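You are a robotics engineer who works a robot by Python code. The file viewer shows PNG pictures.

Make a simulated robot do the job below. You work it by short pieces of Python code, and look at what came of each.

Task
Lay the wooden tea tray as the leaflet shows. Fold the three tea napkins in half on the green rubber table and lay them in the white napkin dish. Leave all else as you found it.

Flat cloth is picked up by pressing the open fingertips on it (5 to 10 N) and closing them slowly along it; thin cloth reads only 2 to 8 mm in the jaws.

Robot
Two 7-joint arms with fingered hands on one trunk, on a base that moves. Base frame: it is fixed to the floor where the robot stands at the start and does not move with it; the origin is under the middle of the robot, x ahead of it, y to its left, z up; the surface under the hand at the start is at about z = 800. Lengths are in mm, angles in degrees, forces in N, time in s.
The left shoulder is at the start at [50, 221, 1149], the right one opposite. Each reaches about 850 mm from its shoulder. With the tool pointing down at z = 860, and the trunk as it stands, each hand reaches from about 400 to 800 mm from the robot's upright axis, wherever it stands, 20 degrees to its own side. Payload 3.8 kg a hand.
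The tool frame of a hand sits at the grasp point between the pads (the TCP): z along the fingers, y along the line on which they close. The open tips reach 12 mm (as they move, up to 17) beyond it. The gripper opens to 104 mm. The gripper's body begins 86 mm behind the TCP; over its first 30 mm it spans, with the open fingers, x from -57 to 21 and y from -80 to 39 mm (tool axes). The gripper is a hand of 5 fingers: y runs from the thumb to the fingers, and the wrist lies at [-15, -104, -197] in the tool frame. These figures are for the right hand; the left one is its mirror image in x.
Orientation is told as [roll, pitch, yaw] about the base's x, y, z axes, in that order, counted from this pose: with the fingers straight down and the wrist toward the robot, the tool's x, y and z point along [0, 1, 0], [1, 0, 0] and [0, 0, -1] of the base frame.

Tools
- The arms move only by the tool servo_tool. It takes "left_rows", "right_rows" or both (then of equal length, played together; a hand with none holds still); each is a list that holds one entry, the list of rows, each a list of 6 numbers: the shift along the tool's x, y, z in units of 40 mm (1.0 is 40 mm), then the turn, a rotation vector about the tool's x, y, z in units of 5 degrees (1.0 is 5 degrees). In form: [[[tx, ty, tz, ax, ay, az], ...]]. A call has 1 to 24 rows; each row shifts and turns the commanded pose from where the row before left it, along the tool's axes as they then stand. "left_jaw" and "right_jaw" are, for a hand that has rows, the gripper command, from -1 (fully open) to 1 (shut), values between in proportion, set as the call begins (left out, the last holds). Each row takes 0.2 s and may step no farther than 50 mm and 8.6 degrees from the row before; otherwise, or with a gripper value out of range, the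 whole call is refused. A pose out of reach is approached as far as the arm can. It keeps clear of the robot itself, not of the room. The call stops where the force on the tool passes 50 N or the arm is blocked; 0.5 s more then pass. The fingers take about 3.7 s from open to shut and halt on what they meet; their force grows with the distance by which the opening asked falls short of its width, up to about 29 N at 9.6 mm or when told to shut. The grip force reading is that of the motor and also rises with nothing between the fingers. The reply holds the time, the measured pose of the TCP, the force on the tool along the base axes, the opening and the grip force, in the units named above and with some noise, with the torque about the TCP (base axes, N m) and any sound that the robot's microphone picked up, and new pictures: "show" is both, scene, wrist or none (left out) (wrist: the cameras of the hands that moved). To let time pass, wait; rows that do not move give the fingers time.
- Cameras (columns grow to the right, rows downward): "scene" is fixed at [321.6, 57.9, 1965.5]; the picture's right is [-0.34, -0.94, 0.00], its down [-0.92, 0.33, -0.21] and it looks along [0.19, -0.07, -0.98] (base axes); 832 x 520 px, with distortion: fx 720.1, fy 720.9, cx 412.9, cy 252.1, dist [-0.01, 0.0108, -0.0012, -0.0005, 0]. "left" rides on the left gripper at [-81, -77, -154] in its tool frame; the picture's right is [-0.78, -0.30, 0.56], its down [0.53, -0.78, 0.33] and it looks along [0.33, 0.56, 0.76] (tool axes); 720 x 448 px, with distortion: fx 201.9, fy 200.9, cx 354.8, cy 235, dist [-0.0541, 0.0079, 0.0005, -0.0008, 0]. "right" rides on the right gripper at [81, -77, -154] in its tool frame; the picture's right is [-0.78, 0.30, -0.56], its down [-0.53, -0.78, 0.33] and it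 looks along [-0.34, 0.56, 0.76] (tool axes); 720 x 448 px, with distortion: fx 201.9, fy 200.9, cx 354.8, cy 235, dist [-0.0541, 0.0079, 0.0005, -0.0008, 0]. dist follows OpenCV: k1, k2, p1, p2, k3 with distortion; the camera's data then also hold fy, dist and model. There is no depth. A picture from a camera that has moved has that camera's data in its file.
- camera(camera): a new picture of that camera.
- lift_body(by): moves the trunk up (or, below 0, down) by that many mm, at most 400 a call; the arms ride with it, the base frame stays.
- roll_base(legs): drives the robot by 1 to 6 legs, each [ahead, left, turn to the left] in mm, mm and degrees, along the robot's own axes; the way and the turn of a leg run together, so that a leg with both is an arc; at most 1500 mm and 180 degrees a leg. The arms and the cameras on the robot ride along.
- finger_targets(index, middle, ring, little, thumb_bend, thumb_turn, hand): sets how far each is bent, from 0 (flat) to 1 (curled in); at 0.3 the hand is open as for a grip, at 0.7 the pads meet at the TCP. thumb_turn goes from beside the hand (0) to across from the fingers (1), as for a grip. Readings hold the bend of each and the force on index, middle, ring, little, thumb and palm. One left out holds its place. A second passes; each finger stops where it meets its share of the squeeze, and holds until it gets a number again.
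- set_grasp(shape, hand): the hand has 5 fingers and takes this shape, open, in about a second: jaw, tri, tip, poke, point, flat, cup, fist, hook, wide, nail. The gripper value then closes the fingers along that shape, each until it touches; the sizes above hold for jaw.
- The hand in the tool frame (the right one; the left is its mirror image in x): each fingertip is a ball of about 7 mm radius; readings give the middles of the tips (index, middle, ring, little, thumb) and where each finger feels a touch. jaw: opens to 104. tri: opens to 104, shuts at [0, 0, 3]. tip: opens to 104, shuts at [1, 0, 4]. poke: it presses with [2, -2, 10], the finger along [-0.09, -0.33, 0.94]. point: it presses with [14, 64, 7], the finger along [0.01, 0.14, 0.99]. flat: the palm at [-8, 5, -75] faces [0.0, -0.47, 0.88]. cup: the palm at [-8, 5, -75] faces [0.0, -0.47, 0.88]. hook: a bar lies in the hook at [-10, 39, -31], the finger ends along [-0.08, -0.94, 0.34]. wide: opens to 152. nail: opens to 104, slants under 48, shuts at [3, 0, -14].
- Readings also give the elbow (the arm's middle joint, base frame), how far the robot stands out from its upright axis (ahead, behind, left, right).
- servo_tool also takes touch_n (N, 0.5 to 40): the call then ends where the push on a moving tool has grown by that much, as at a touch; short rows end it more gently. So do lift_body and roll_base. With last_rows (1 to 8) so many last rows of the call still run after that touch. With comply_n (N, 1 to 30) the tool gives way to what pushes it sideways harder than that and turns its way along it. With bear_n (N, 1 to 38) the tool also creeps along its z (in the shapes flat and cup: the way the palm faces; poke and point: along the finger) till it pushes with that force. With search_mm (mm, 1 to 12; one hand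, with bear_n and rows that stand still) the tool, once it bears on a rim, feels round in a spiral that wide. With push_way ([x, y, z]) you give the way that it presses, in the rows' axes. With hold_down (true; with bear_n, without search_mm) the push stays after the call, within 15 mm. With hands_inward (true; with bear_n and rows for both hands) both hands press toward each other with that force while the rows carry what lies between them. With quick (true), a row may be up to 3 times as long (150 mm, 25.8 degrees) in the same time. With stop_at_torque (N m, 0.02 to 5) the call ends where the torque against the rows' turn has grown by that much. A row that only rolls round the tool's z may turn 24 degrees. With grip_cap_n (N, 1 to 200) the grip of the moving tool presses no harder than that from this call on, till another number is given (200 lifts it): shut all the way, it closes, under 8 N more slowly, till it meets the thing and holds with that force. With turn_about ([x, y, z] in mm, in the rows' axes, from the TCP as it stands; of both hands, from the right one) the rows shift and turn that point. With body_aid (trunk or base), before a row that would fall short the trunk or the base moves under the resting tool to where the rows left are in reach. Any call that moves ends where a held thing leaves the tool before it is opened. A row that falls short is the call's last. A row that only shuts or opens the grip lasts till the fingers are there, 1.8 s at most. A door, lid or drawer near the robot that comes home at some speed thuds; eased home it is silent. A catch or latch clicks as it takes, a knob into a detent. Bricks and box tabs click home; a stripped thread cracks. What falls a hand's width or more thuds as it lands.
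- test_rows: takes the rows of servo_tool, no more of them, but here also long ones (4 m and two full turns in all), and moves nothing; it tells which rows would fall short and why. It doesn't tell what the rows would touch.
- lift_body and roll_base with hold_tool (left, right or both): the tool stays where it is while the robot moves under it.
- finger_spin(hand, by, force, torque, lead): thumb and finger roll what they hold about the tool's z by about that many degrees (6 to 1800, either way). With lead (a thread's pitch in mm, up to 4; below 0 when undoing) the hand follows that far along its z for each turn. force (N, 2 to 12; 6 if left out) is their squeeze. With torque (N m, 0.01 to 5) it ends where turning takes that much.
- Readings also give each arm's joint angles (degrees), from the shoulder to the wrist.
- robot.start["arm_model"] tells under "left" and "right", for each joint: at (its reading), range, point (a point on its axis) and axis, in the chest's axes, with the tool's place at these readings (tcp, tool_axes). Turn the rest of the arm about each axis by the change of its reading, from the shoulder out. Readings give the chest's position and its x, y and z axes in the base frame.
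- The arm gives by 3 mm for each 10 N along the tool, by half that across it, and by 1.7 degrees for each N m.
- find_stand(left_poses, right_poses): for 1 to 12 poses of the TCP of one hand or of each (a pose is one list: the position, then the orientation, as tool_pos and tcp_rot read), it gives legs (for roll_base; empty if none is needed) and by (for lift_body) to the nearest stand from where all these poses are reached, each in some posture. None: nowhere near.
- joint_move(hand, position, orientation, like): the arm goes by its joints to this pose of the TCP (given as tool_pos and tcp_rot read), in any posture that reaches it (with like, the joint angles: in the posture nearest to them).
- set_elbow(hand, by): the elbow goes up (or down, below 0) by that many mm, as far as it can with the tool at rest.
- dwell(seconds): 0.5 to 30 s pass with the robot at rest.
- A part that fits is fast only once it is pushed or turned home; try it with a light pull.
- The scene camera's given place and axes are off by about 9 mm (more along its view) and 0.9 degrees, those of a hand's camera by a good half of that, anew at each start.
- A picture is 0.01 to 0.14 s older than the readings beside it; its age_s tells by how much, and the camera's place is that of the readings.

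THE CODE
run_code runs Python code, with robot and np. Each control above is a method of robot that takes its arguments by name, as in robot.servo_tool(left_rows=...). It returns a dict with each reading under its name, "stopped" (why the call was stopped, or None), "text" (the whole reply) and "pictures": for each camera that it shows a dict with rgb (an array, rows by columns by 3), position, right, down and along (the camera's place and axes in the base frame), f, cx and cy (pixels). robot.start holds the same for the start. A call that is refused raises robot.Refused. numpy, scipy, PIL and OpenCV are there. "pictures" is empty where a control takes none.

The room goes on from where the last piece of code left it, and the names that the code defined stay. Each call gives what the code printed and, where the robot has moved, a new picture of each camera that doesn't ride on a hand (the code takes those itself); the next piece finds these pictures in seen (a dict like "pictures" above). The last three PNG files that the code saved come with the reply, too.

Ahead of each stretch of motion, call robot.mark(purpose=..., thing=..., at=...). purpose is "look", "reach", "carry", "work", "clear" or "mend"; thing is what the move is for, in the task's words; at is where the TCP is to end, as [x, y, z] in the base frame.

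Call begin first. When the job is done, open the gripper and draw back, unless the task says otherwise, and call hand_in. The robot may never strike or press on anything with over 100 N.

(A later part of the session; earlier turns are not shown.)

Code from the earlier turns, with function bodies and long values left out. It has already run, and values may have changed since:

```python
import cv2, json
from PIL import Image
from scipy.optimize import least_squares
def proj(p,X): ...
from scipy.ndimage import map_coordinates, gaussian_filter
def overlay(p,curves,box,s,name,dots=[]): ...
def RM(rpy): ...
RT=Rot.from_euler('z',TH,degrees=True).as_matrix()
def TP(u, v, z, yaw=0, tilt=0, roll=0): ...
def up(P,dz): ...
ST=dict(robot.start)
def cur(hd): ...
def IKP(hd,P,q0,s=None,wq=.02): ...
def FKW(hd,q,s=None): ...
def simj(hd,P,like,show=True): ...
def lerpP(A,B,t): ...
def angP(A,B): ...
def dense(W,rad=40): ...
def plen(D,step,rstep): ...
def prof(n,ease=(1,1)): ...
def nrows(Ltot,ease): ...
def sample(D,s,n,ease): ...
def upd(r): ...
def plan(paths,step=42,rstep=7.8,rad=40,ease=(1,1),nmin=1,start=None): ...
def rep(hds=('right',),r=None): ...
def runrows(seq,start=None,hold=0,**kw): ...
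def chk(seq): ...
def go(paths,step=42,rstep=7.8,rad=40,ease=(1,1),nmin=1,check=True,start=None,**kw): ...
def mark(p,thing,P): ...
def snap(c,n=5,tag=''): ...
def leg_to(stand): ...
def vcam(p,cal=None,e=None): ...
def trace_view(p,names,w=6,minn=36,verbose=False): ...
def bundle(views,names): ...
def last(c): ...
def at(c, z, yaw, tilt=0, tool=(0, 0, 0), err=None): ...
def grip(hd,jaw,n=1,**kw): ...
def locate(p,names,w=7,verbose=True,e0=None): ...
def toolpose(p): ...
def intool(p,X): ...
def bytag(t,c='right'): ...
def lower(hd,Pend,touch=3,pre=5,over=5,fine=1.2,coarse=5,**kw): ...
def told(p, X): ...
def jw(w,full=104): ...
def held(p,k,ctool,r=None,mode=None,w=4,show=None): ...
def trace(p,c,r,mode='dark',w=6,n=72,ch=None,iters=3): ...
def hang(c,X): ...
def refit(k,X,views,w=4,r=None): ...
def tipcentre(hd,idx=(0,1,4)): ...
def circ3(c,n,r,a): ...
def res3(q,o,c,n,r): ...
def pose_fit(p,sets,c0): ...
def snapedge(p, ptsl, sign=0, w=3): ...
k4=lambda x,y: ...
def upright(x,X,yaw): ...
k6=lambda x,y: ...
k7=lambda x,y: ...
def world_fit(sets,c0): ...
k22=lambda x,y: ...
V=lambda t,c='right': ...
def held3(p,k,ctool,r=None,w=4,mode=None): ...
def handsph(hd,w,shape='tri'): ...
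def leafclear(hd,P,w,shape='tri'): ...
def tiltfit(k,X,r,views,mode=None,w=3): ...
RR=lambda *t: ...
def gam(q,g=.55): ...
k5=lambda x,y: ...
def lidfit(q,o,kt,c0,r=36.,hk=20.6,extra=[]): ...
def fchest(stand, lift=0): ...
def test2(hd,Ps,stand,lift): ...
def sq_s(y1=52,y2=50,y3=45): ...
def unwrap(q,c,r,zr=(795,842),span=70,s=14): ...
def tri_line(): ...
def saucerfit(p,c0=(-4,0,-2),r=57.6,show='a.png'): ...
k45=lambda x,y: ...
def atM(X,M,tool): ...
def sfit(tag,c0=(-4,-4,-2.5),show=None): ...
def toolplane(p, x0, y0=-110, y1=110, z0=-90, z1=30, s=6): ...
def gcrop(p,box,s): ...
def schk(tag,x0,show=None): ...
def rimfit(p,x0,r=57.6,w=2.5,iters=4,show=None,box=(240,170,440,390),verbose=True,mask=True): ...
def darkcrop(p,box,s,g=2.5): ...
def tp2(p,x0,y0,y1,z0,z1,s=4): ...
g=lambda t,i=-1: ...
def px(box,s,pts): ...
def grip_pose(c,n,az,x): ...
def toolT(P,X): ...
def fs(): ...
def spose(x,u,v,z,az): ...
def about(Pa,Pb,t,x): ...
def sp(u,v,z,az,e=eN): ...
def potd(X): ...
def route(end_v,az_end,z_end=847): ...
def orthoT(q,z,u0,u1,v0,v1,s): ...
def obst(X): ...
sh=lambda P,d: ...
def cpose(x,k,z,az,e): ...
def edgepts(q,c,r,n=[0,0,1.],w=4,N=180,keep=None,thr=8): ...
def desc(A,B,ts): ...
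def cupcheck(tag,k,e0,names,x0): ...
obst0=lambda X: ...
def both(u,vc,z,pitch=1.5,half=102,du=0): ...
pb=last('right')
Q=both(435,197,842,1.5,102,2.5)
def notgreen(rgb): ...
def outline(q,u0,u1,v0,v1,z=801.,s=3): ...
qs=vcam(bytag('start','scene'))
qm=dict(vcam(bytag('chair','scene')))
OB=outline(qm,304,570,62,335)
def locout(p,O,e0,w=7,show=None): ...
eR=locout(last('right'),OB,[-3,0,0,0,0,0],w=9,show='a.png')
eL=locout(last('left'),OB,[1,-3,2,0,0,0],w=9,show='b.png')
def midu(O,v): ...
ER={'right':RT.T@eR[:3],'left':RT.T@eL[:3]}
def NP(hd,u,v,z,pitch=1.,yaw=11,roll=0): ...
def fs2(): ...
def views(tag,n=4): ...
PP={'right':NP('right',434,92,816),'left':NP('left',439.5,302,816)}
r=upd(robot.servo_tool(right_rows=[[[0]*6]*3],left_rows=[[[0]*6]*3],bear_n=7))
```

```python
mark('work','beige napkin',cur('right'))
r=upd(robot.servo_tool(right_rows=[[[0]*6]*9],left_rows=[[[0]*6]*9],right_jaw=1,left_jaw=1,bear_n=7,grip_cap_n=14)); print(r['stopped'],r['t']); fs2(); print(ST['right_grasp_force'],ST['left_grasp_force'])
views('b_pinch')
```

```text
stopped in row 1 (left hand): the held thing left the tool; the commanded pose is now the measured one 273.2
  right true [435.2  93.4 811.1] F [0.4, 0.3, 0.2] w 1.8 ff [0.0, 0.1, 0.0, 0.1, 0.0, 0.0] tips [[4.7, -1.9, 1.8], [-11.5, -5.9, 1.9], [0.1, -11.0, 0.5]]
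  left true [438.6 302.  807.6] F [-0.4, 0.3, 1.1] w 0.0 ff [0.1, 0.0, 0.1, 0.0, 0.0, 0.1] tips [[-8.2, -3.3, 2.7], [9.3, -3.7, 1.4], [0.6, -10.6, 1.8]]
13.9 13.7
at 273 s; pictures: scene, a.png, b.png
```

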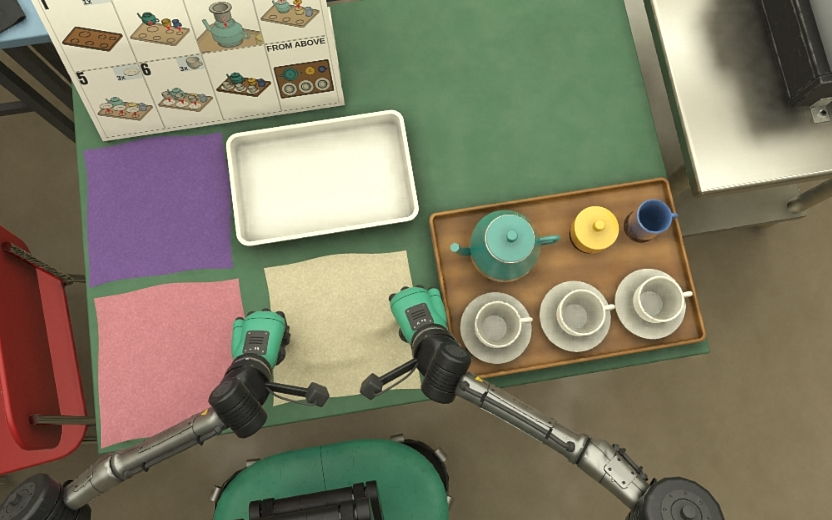

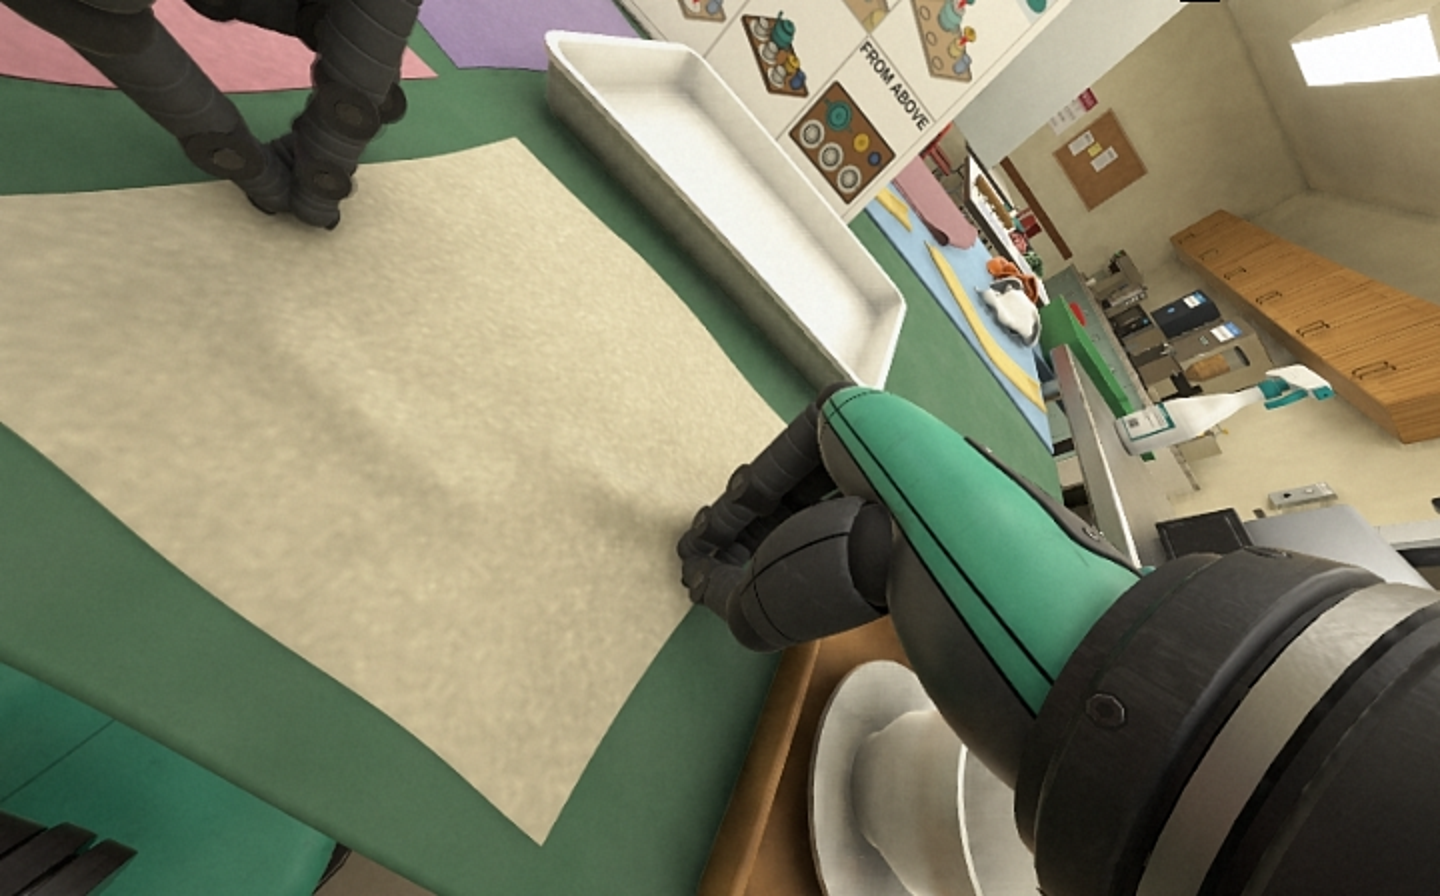

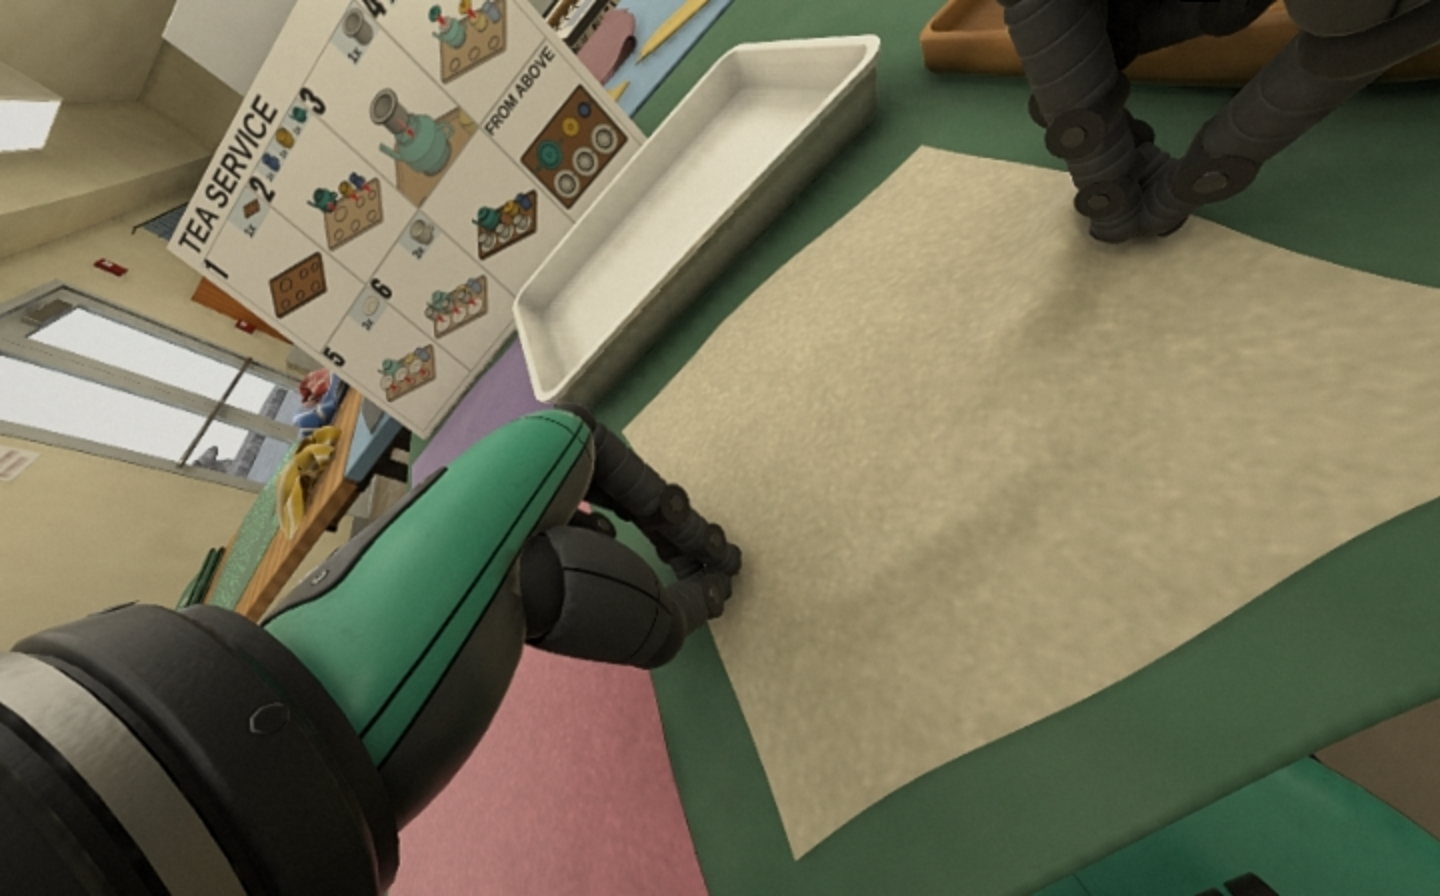

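```python
for tg in ('b_hov','b_press','b_pinch'):
    s=bytag(tg,'right')['st']
    for hd in ('right','left'):
        M=RM(s[hd+'_tcp_rot']); print(tg,hd,'F tool',np.round(M.T@np.array(s[hd+'_wrist_force']),2),'T tool',np.round(1000*M.T@np.array(s[hd+'_torque'])))
print(r['text'][-900:])
def zoom(tag,cam,box,s,g=.7): return darkcrop(bytag(tag,cam),box,s,g)
Image.fromarray(np.vstack([np.hstack([zoom(t,'right',(60,20,260,140),4),zoom(t,'left',(470,20,670,140),4)]) for t in ('b_press','b_pinch')])).save('a.png')
pr_=bytag('b_pinch','right'); pr_['err']=eR; pl_=bytag('b_pinch','left'); pl_['err']=eL
Image.fromarray(np.hstack([orthoT(vcam(pl_),801,300,580,50,340,2.6),orthoT(vcam(pr_),801,300,580,50,340,2.6)])).save('b.png')
```

```text
b_hov right F tool [0.4 0.4 0. ] T tool [ 51. -60.  18.]
b_hov left F tool [ 0.3 -0.1 -0.1] T tool [-20. -25.  19.]
b_press right F tool [-0.1  0.2 -6.7] T tool [261. -45.   9.]
b_press left F tool [ 0.1 -0.1 -5.1] T tool [133.  13.   0.]
b_pinch right F tool [ 0.3  0.4 -0.2] T tool [ 51. -49.   9.]
b_pinch left F tool [ 0.1 -0.5 -1.1] T tool [73. -7. 20.]
_torque: [-0.05, 0.05, -0.01]
right_width: 1.8
right_grasp_force: 13.9
right_shape: tri
right_bend: [0.72, 0.74, 0.98, 0.99, 0.64, 1.0]
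right_finger forces: [0.0, 0.1, 0.0, 0.1, 0.0, 0.0]
right_fingertips: [[4.7, -1.9, 1.8], [-11.5, -5.9, 1.9], [-23.9, -7.3, -60.1], [-36.0, -6.9, -66.2], [0.1, -11.0, 0.5]]
right_joint angles: [31.3, 78.9, -48.5, 131.0, 36.0, -51.4, 51.9]
right_elbow: [77.0, -188.0, 1085.0]
left joints allow a turn about the tool's z of: [230.0, -40.0]
right joints allow a turn about the tool's z of: [70.0, -210.0]
trunk travel left (down, up): [-227.0, 229.0]
robot x, y, heading: [71.3, 322.7, -10.2]
stands out: [470.0, 380.0, 370.0, 580.0]
chest position: [79.8, 323.1, 1154.8]
chest axes: [[0.9746, -0.176, -0.1383], [0.1777, 0.9841, -0.0001], [0.1361, -0.0245, 0.9904]]
stopped in row 1 (left hand): the held thing left the tool; the commanded pose is now the measured one
at 273 s; pictures: a.png, b.png
```

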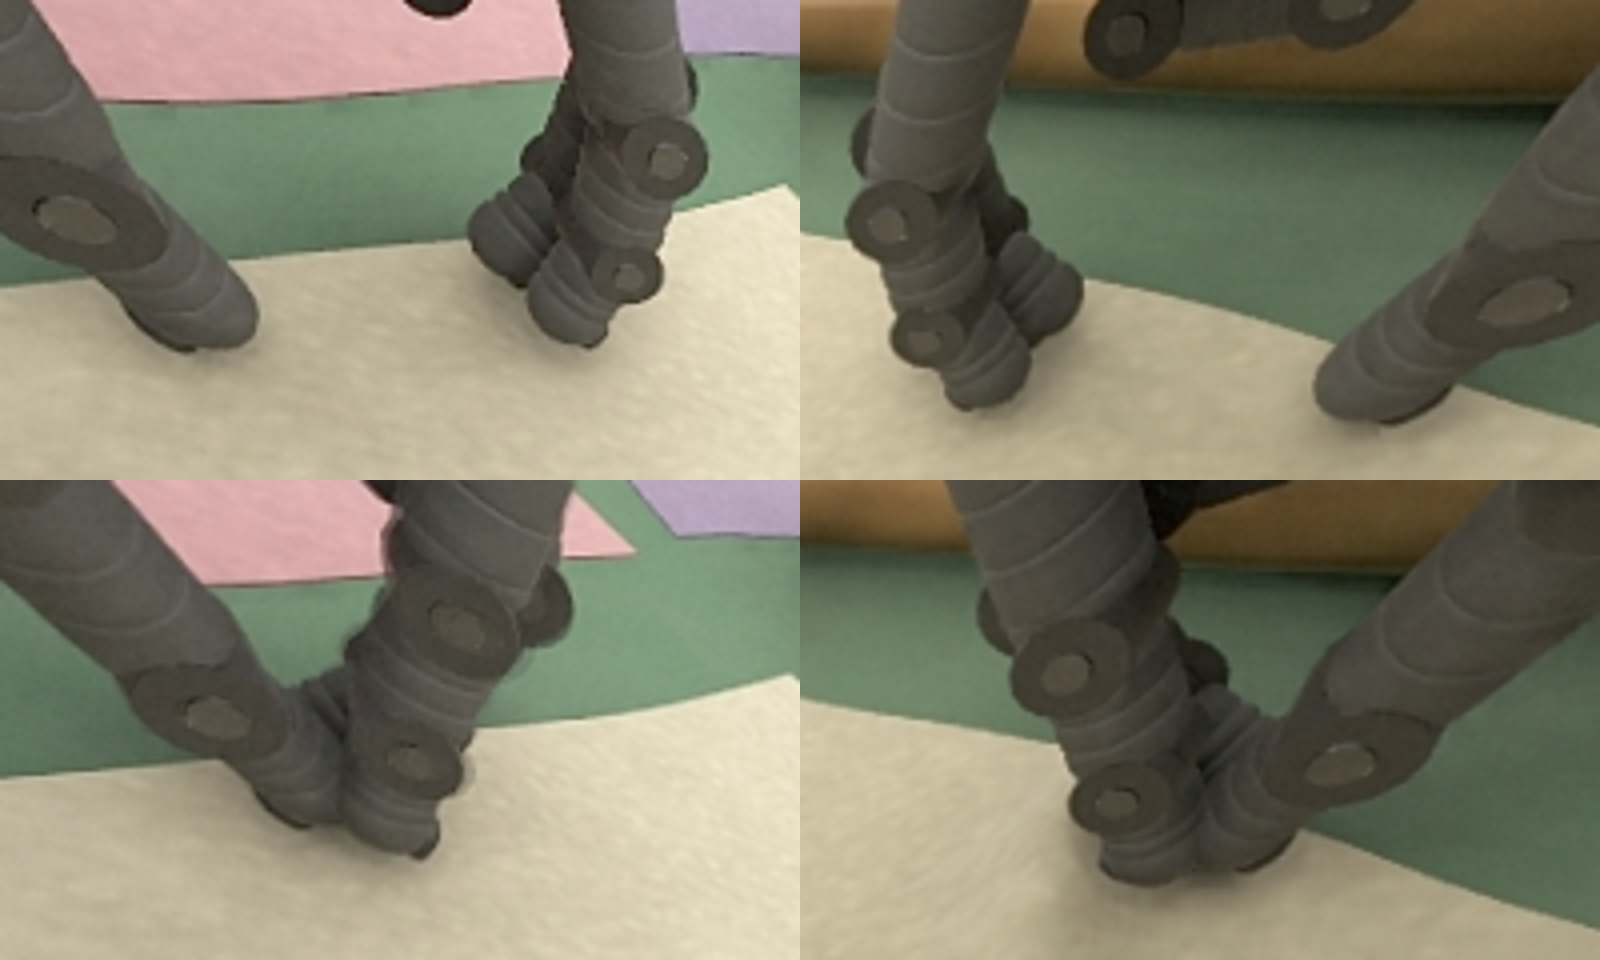

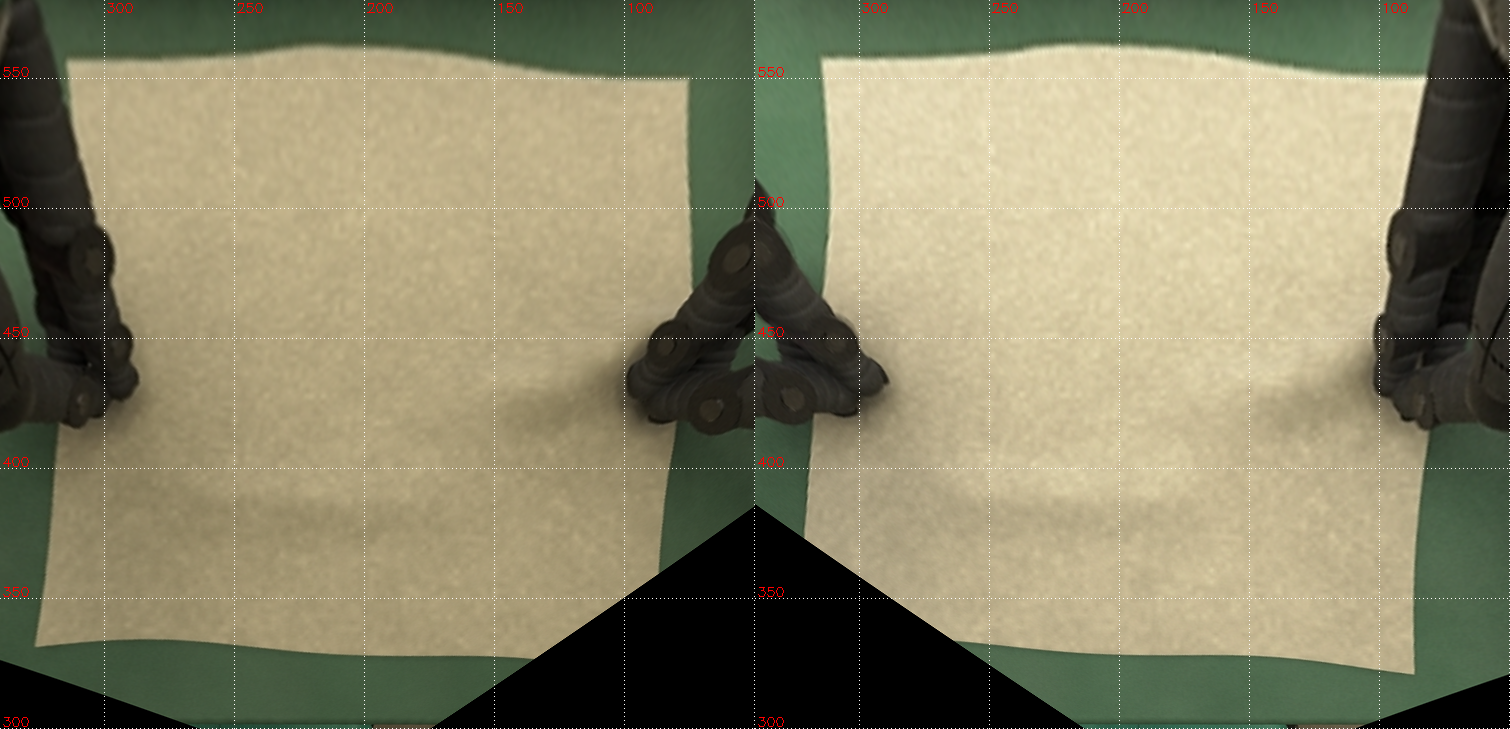

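```python
r=runrows({hd:[up(cur(hd),d) for d in (4,9,15)] for hd in ('right','left')}); fs2()
views('b_try')
Image.fromarray(np.hstack([zoom('b_try','right',(60,0,260,140),4),zoom('b_try','left',(470,0,670,140),4)])).save('c.png')
```

```text
right T [437.9  90.8 828.6  11.1   1.    0. ] F [ 0.2  0.3 -0.1] w 0.9 gf 12.5 ff [0.0, 0.0, 0.0, 0.0, 0.1, 0.1] q [32, 80, -47, 132, 39, -52, 51]
left T [436.5 302.3 823.5 -10.7   1.    0. ] F [ 0.1 -0.1 -0.4] w 0.2 gf 3.4 ff [0.0, 0.1, 0.0, 0.0, 0.1, 0.0] q [43, 22, -64, 118, 10, -91, 59]
t 274.7 stopped: None {"left joints allow a turn about the tool's z of": [230.0, -40.0], "right joints allow a turn about the tool's z of": [70.0, -210.0]}
  right true [435.1  93.  826.1] F [0.2, 0.3, -0.1] w 0.9 ff [0.0, 0.0, 0.0, 0.0, 0.1, 0.1] tips [[7.3, -2.8, 2.7], [-8.9, 0.9, 2.9], [-0.7, -14.2, 1.9]]
  left true [439.1 302.  822.4] F [0.1, -0.1, -0.4] w 0.2 ff [0.0, 0.1, 0.0, 0.0, 0.1, 0.0] tips [[-8.6, 0.1, 2.8], [9.1, -0.8, 2.0], [0.3, -8.4, 0.5]]
at 275 s; pictures: scene, a.png, b.png, c.png
```

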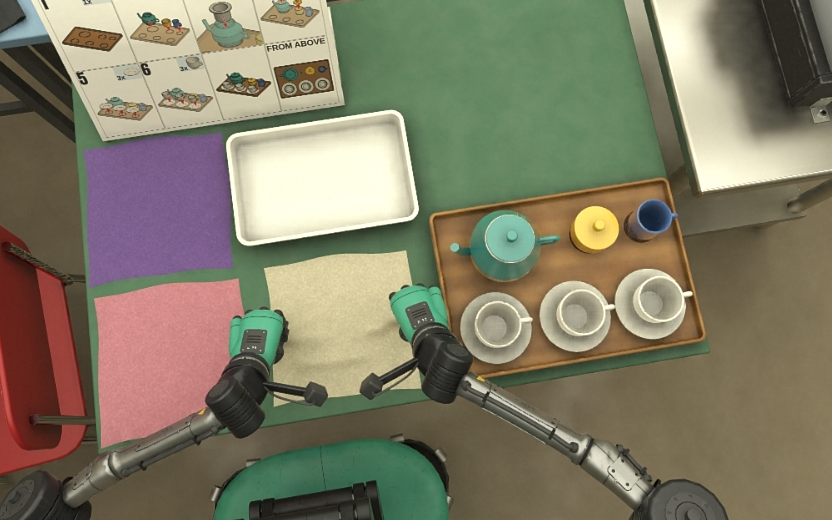

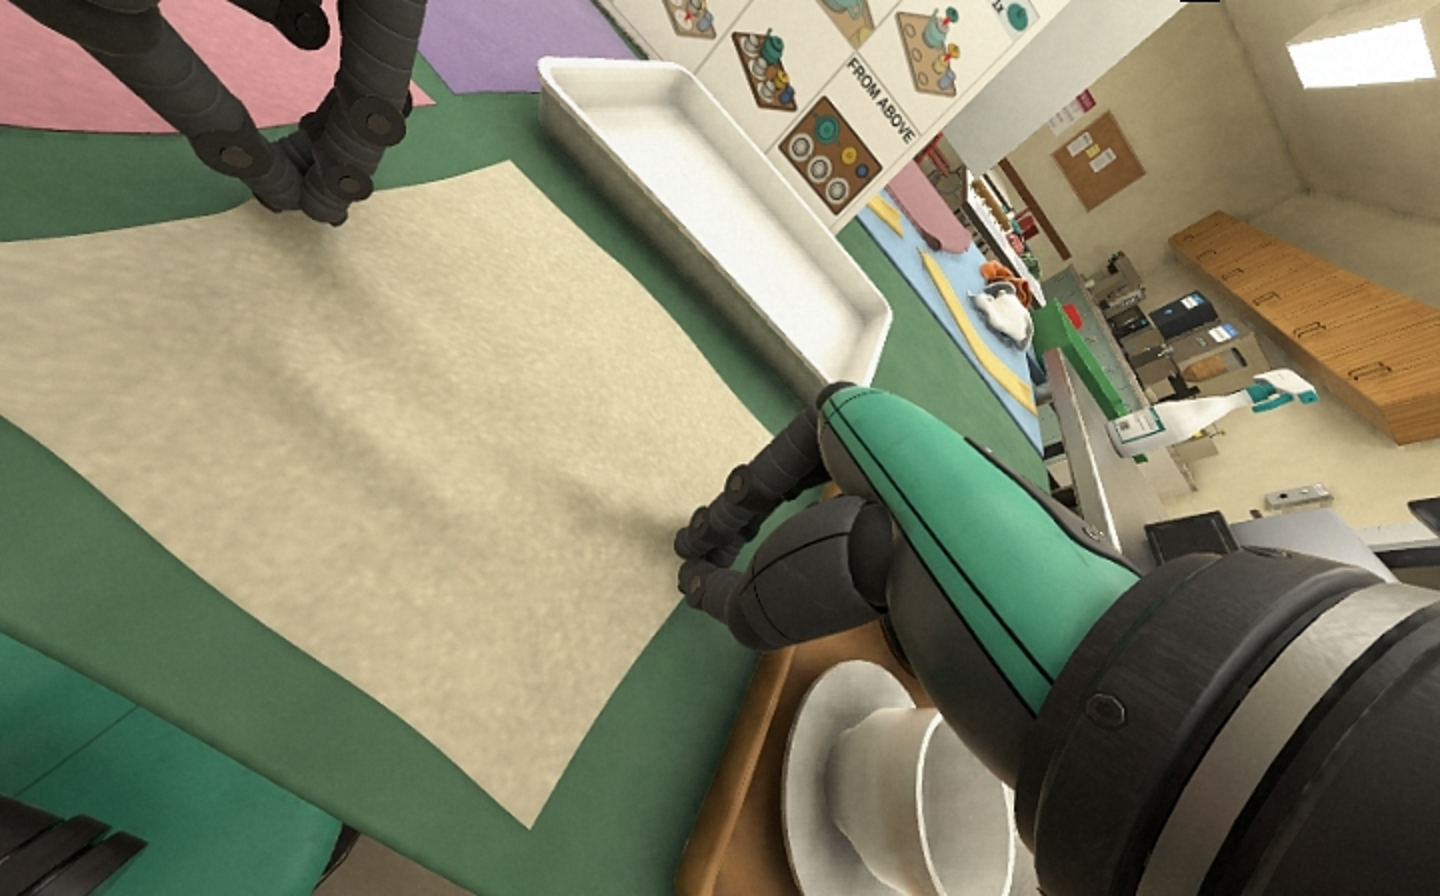

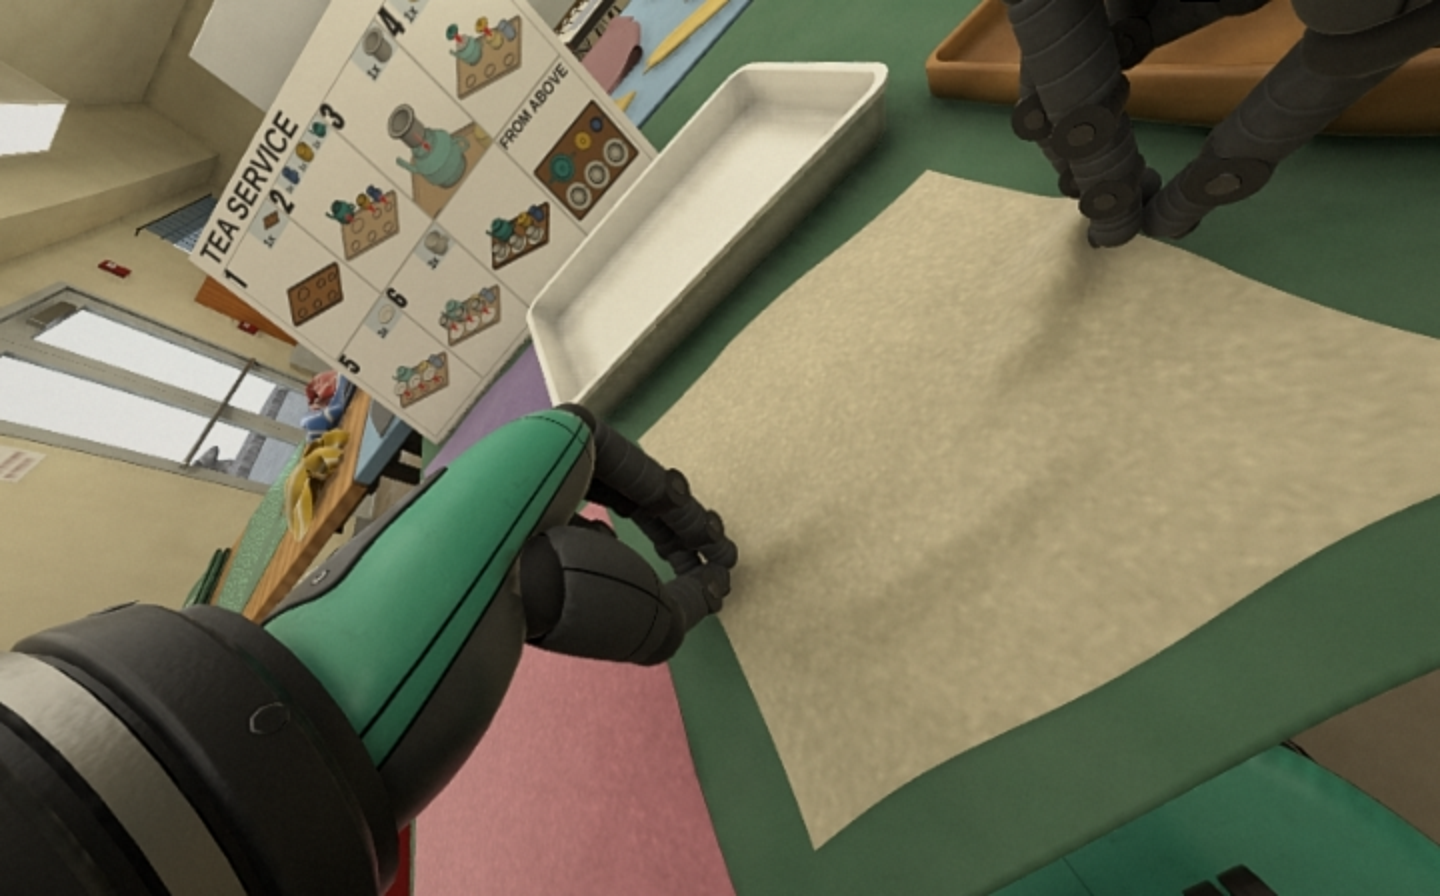

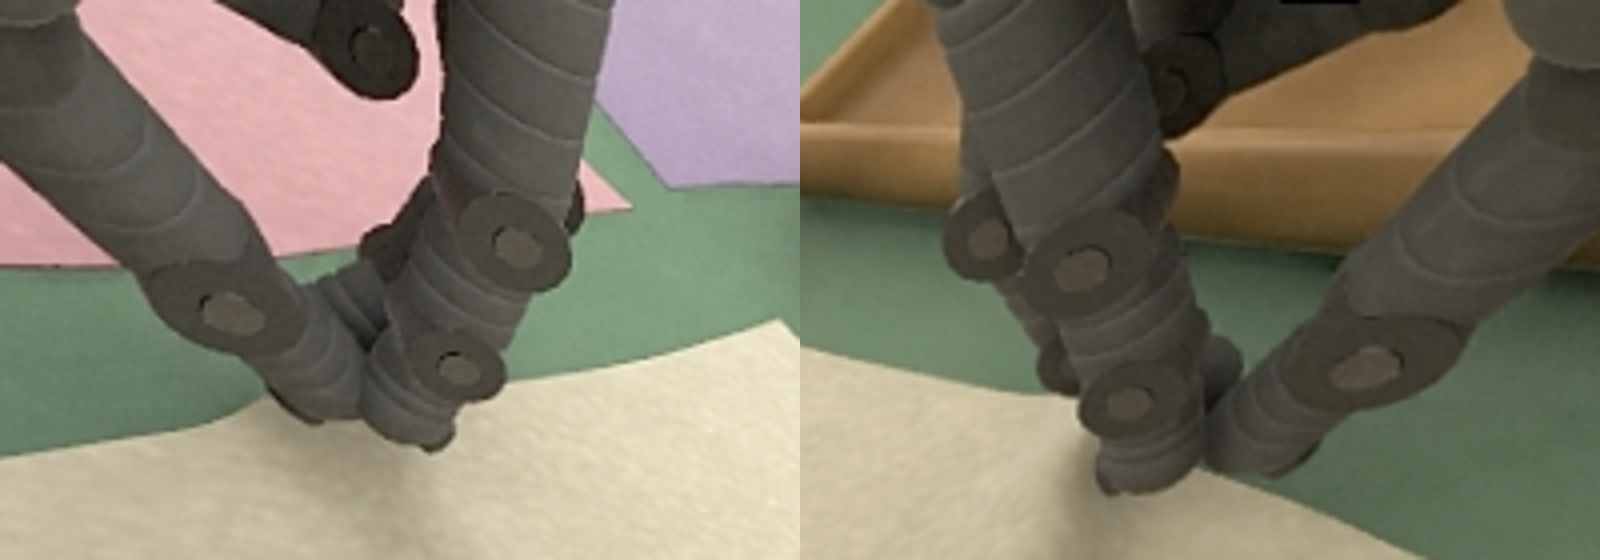

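```python
import inspect
views('n1')
```

```text
at 275 s; pictures: a.png, b.png
```

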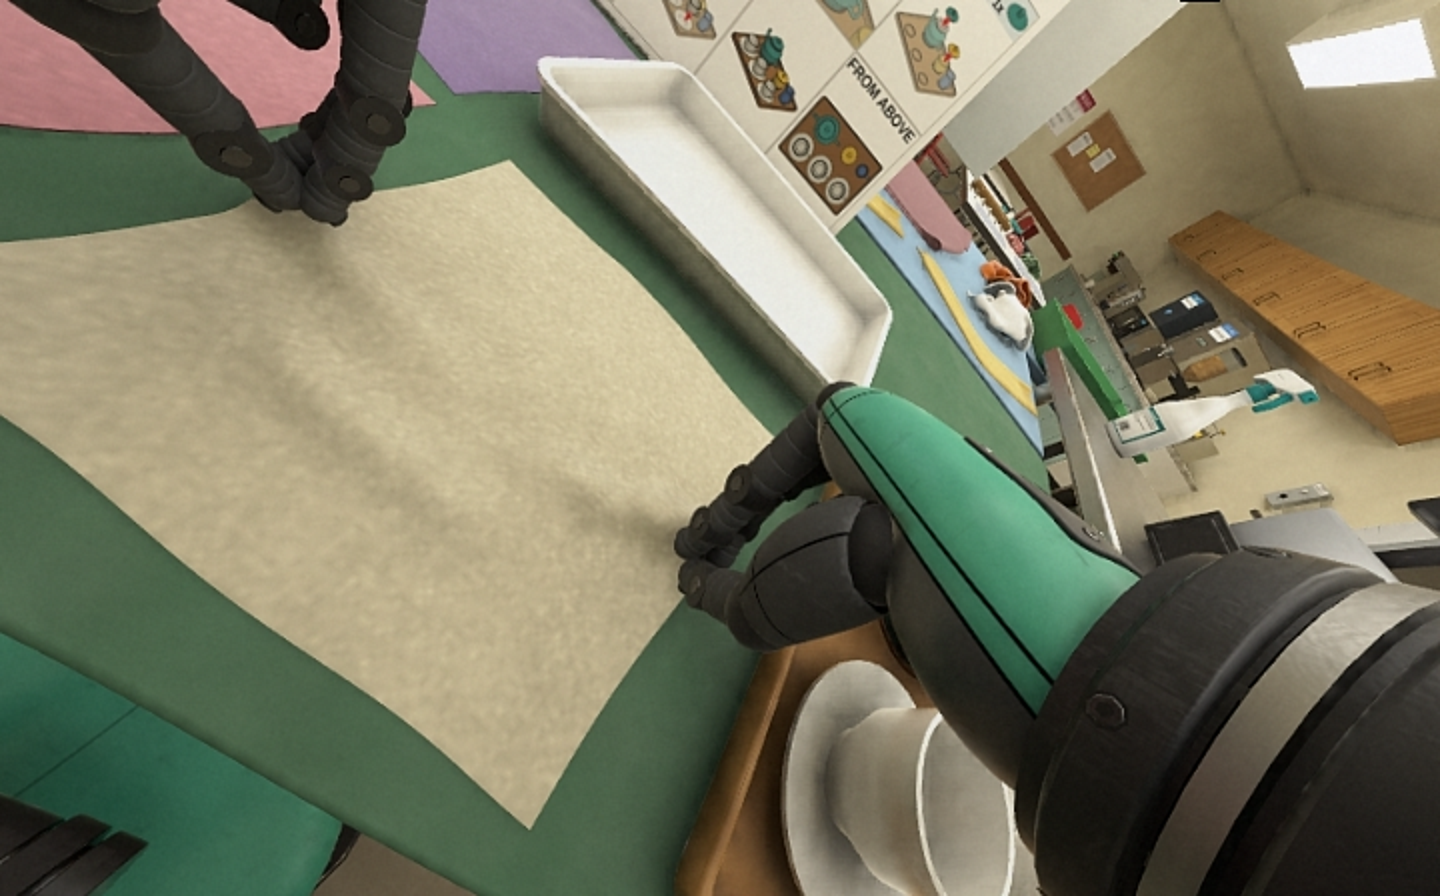

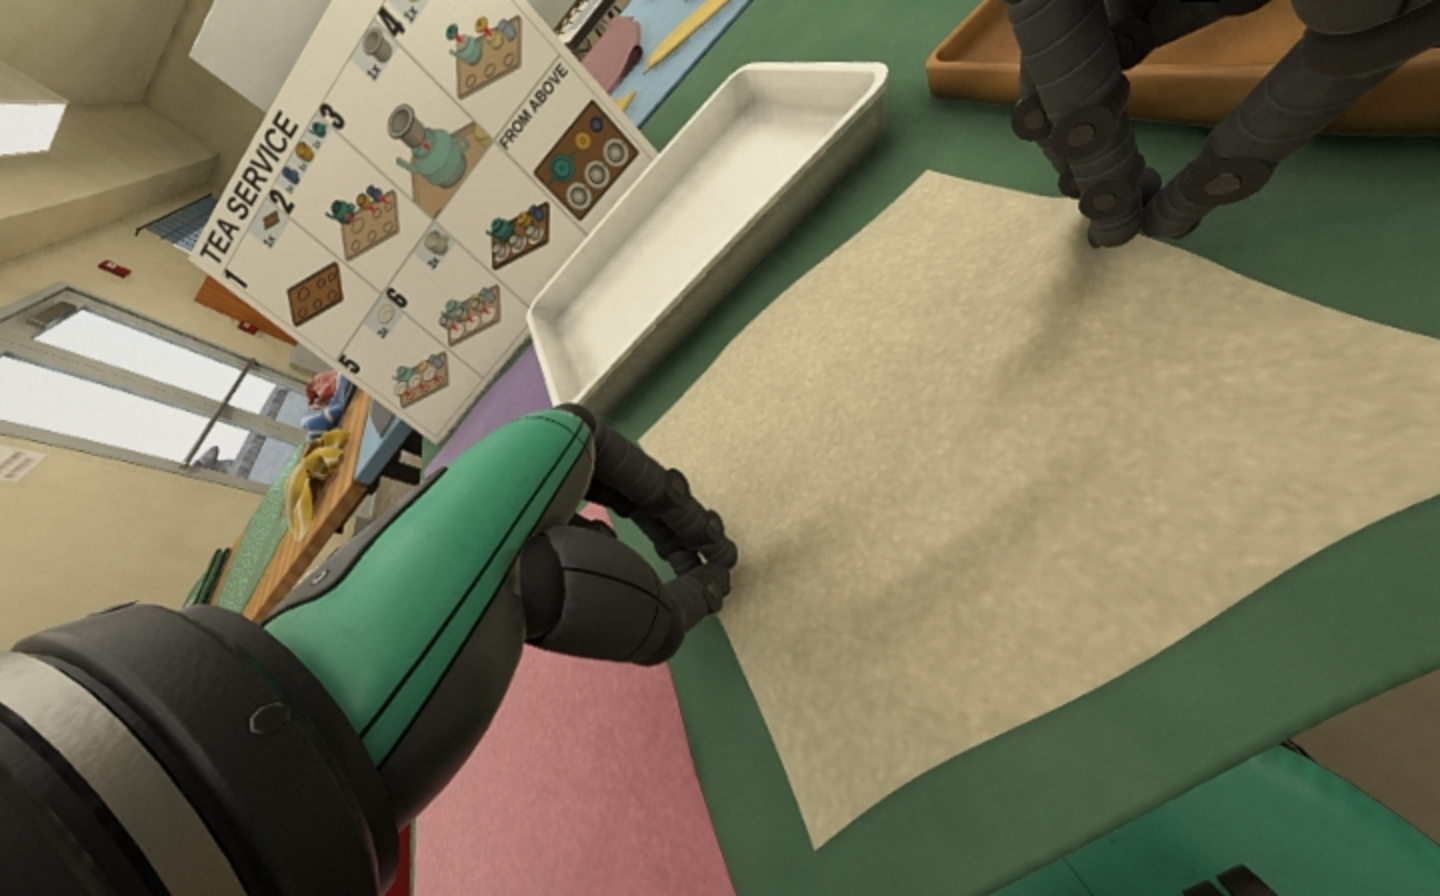

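```python
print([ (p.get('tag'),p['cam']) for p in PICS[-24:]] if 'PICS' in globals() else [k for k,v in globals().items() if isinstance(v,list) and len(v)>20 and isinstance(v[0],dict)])
a=zoom('n1','right',(70,40,230,160),6); b=zoom('n1','left',(470,50,630,170),6)
print(type(a))
def arr(x): return np.array(x)
Image.fromarray(np.hstack([arr(a),arr(b)])).save('a.png')
a=zoom('n1','right',(280,220,400,320),8); b=zoom('n1','left',(310,220,430,320),8)
Image.fromarray(np.hstack([arr(a),arr(b)])).save('b.png')
Image.fromarray(last('scene')['rgb']).resize((1664,1040),Image.BICUBIC).save('c.png')
fs2()
```

```text
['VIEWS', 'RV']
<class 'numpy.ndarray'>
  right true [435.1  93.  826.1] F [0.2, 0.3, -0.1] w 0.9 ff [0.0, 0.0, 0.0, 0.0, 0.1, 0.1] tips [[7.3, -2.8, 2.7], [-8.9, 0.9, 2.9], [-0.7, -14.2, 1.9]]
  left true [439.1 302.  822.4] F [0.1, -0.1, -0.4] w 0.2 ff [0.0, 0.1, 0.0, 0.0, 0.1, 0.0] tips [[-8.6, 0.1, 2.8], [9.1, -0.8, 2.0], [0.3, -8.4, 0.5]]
at 275 s; pictures: a.png, b.png, c.png
```

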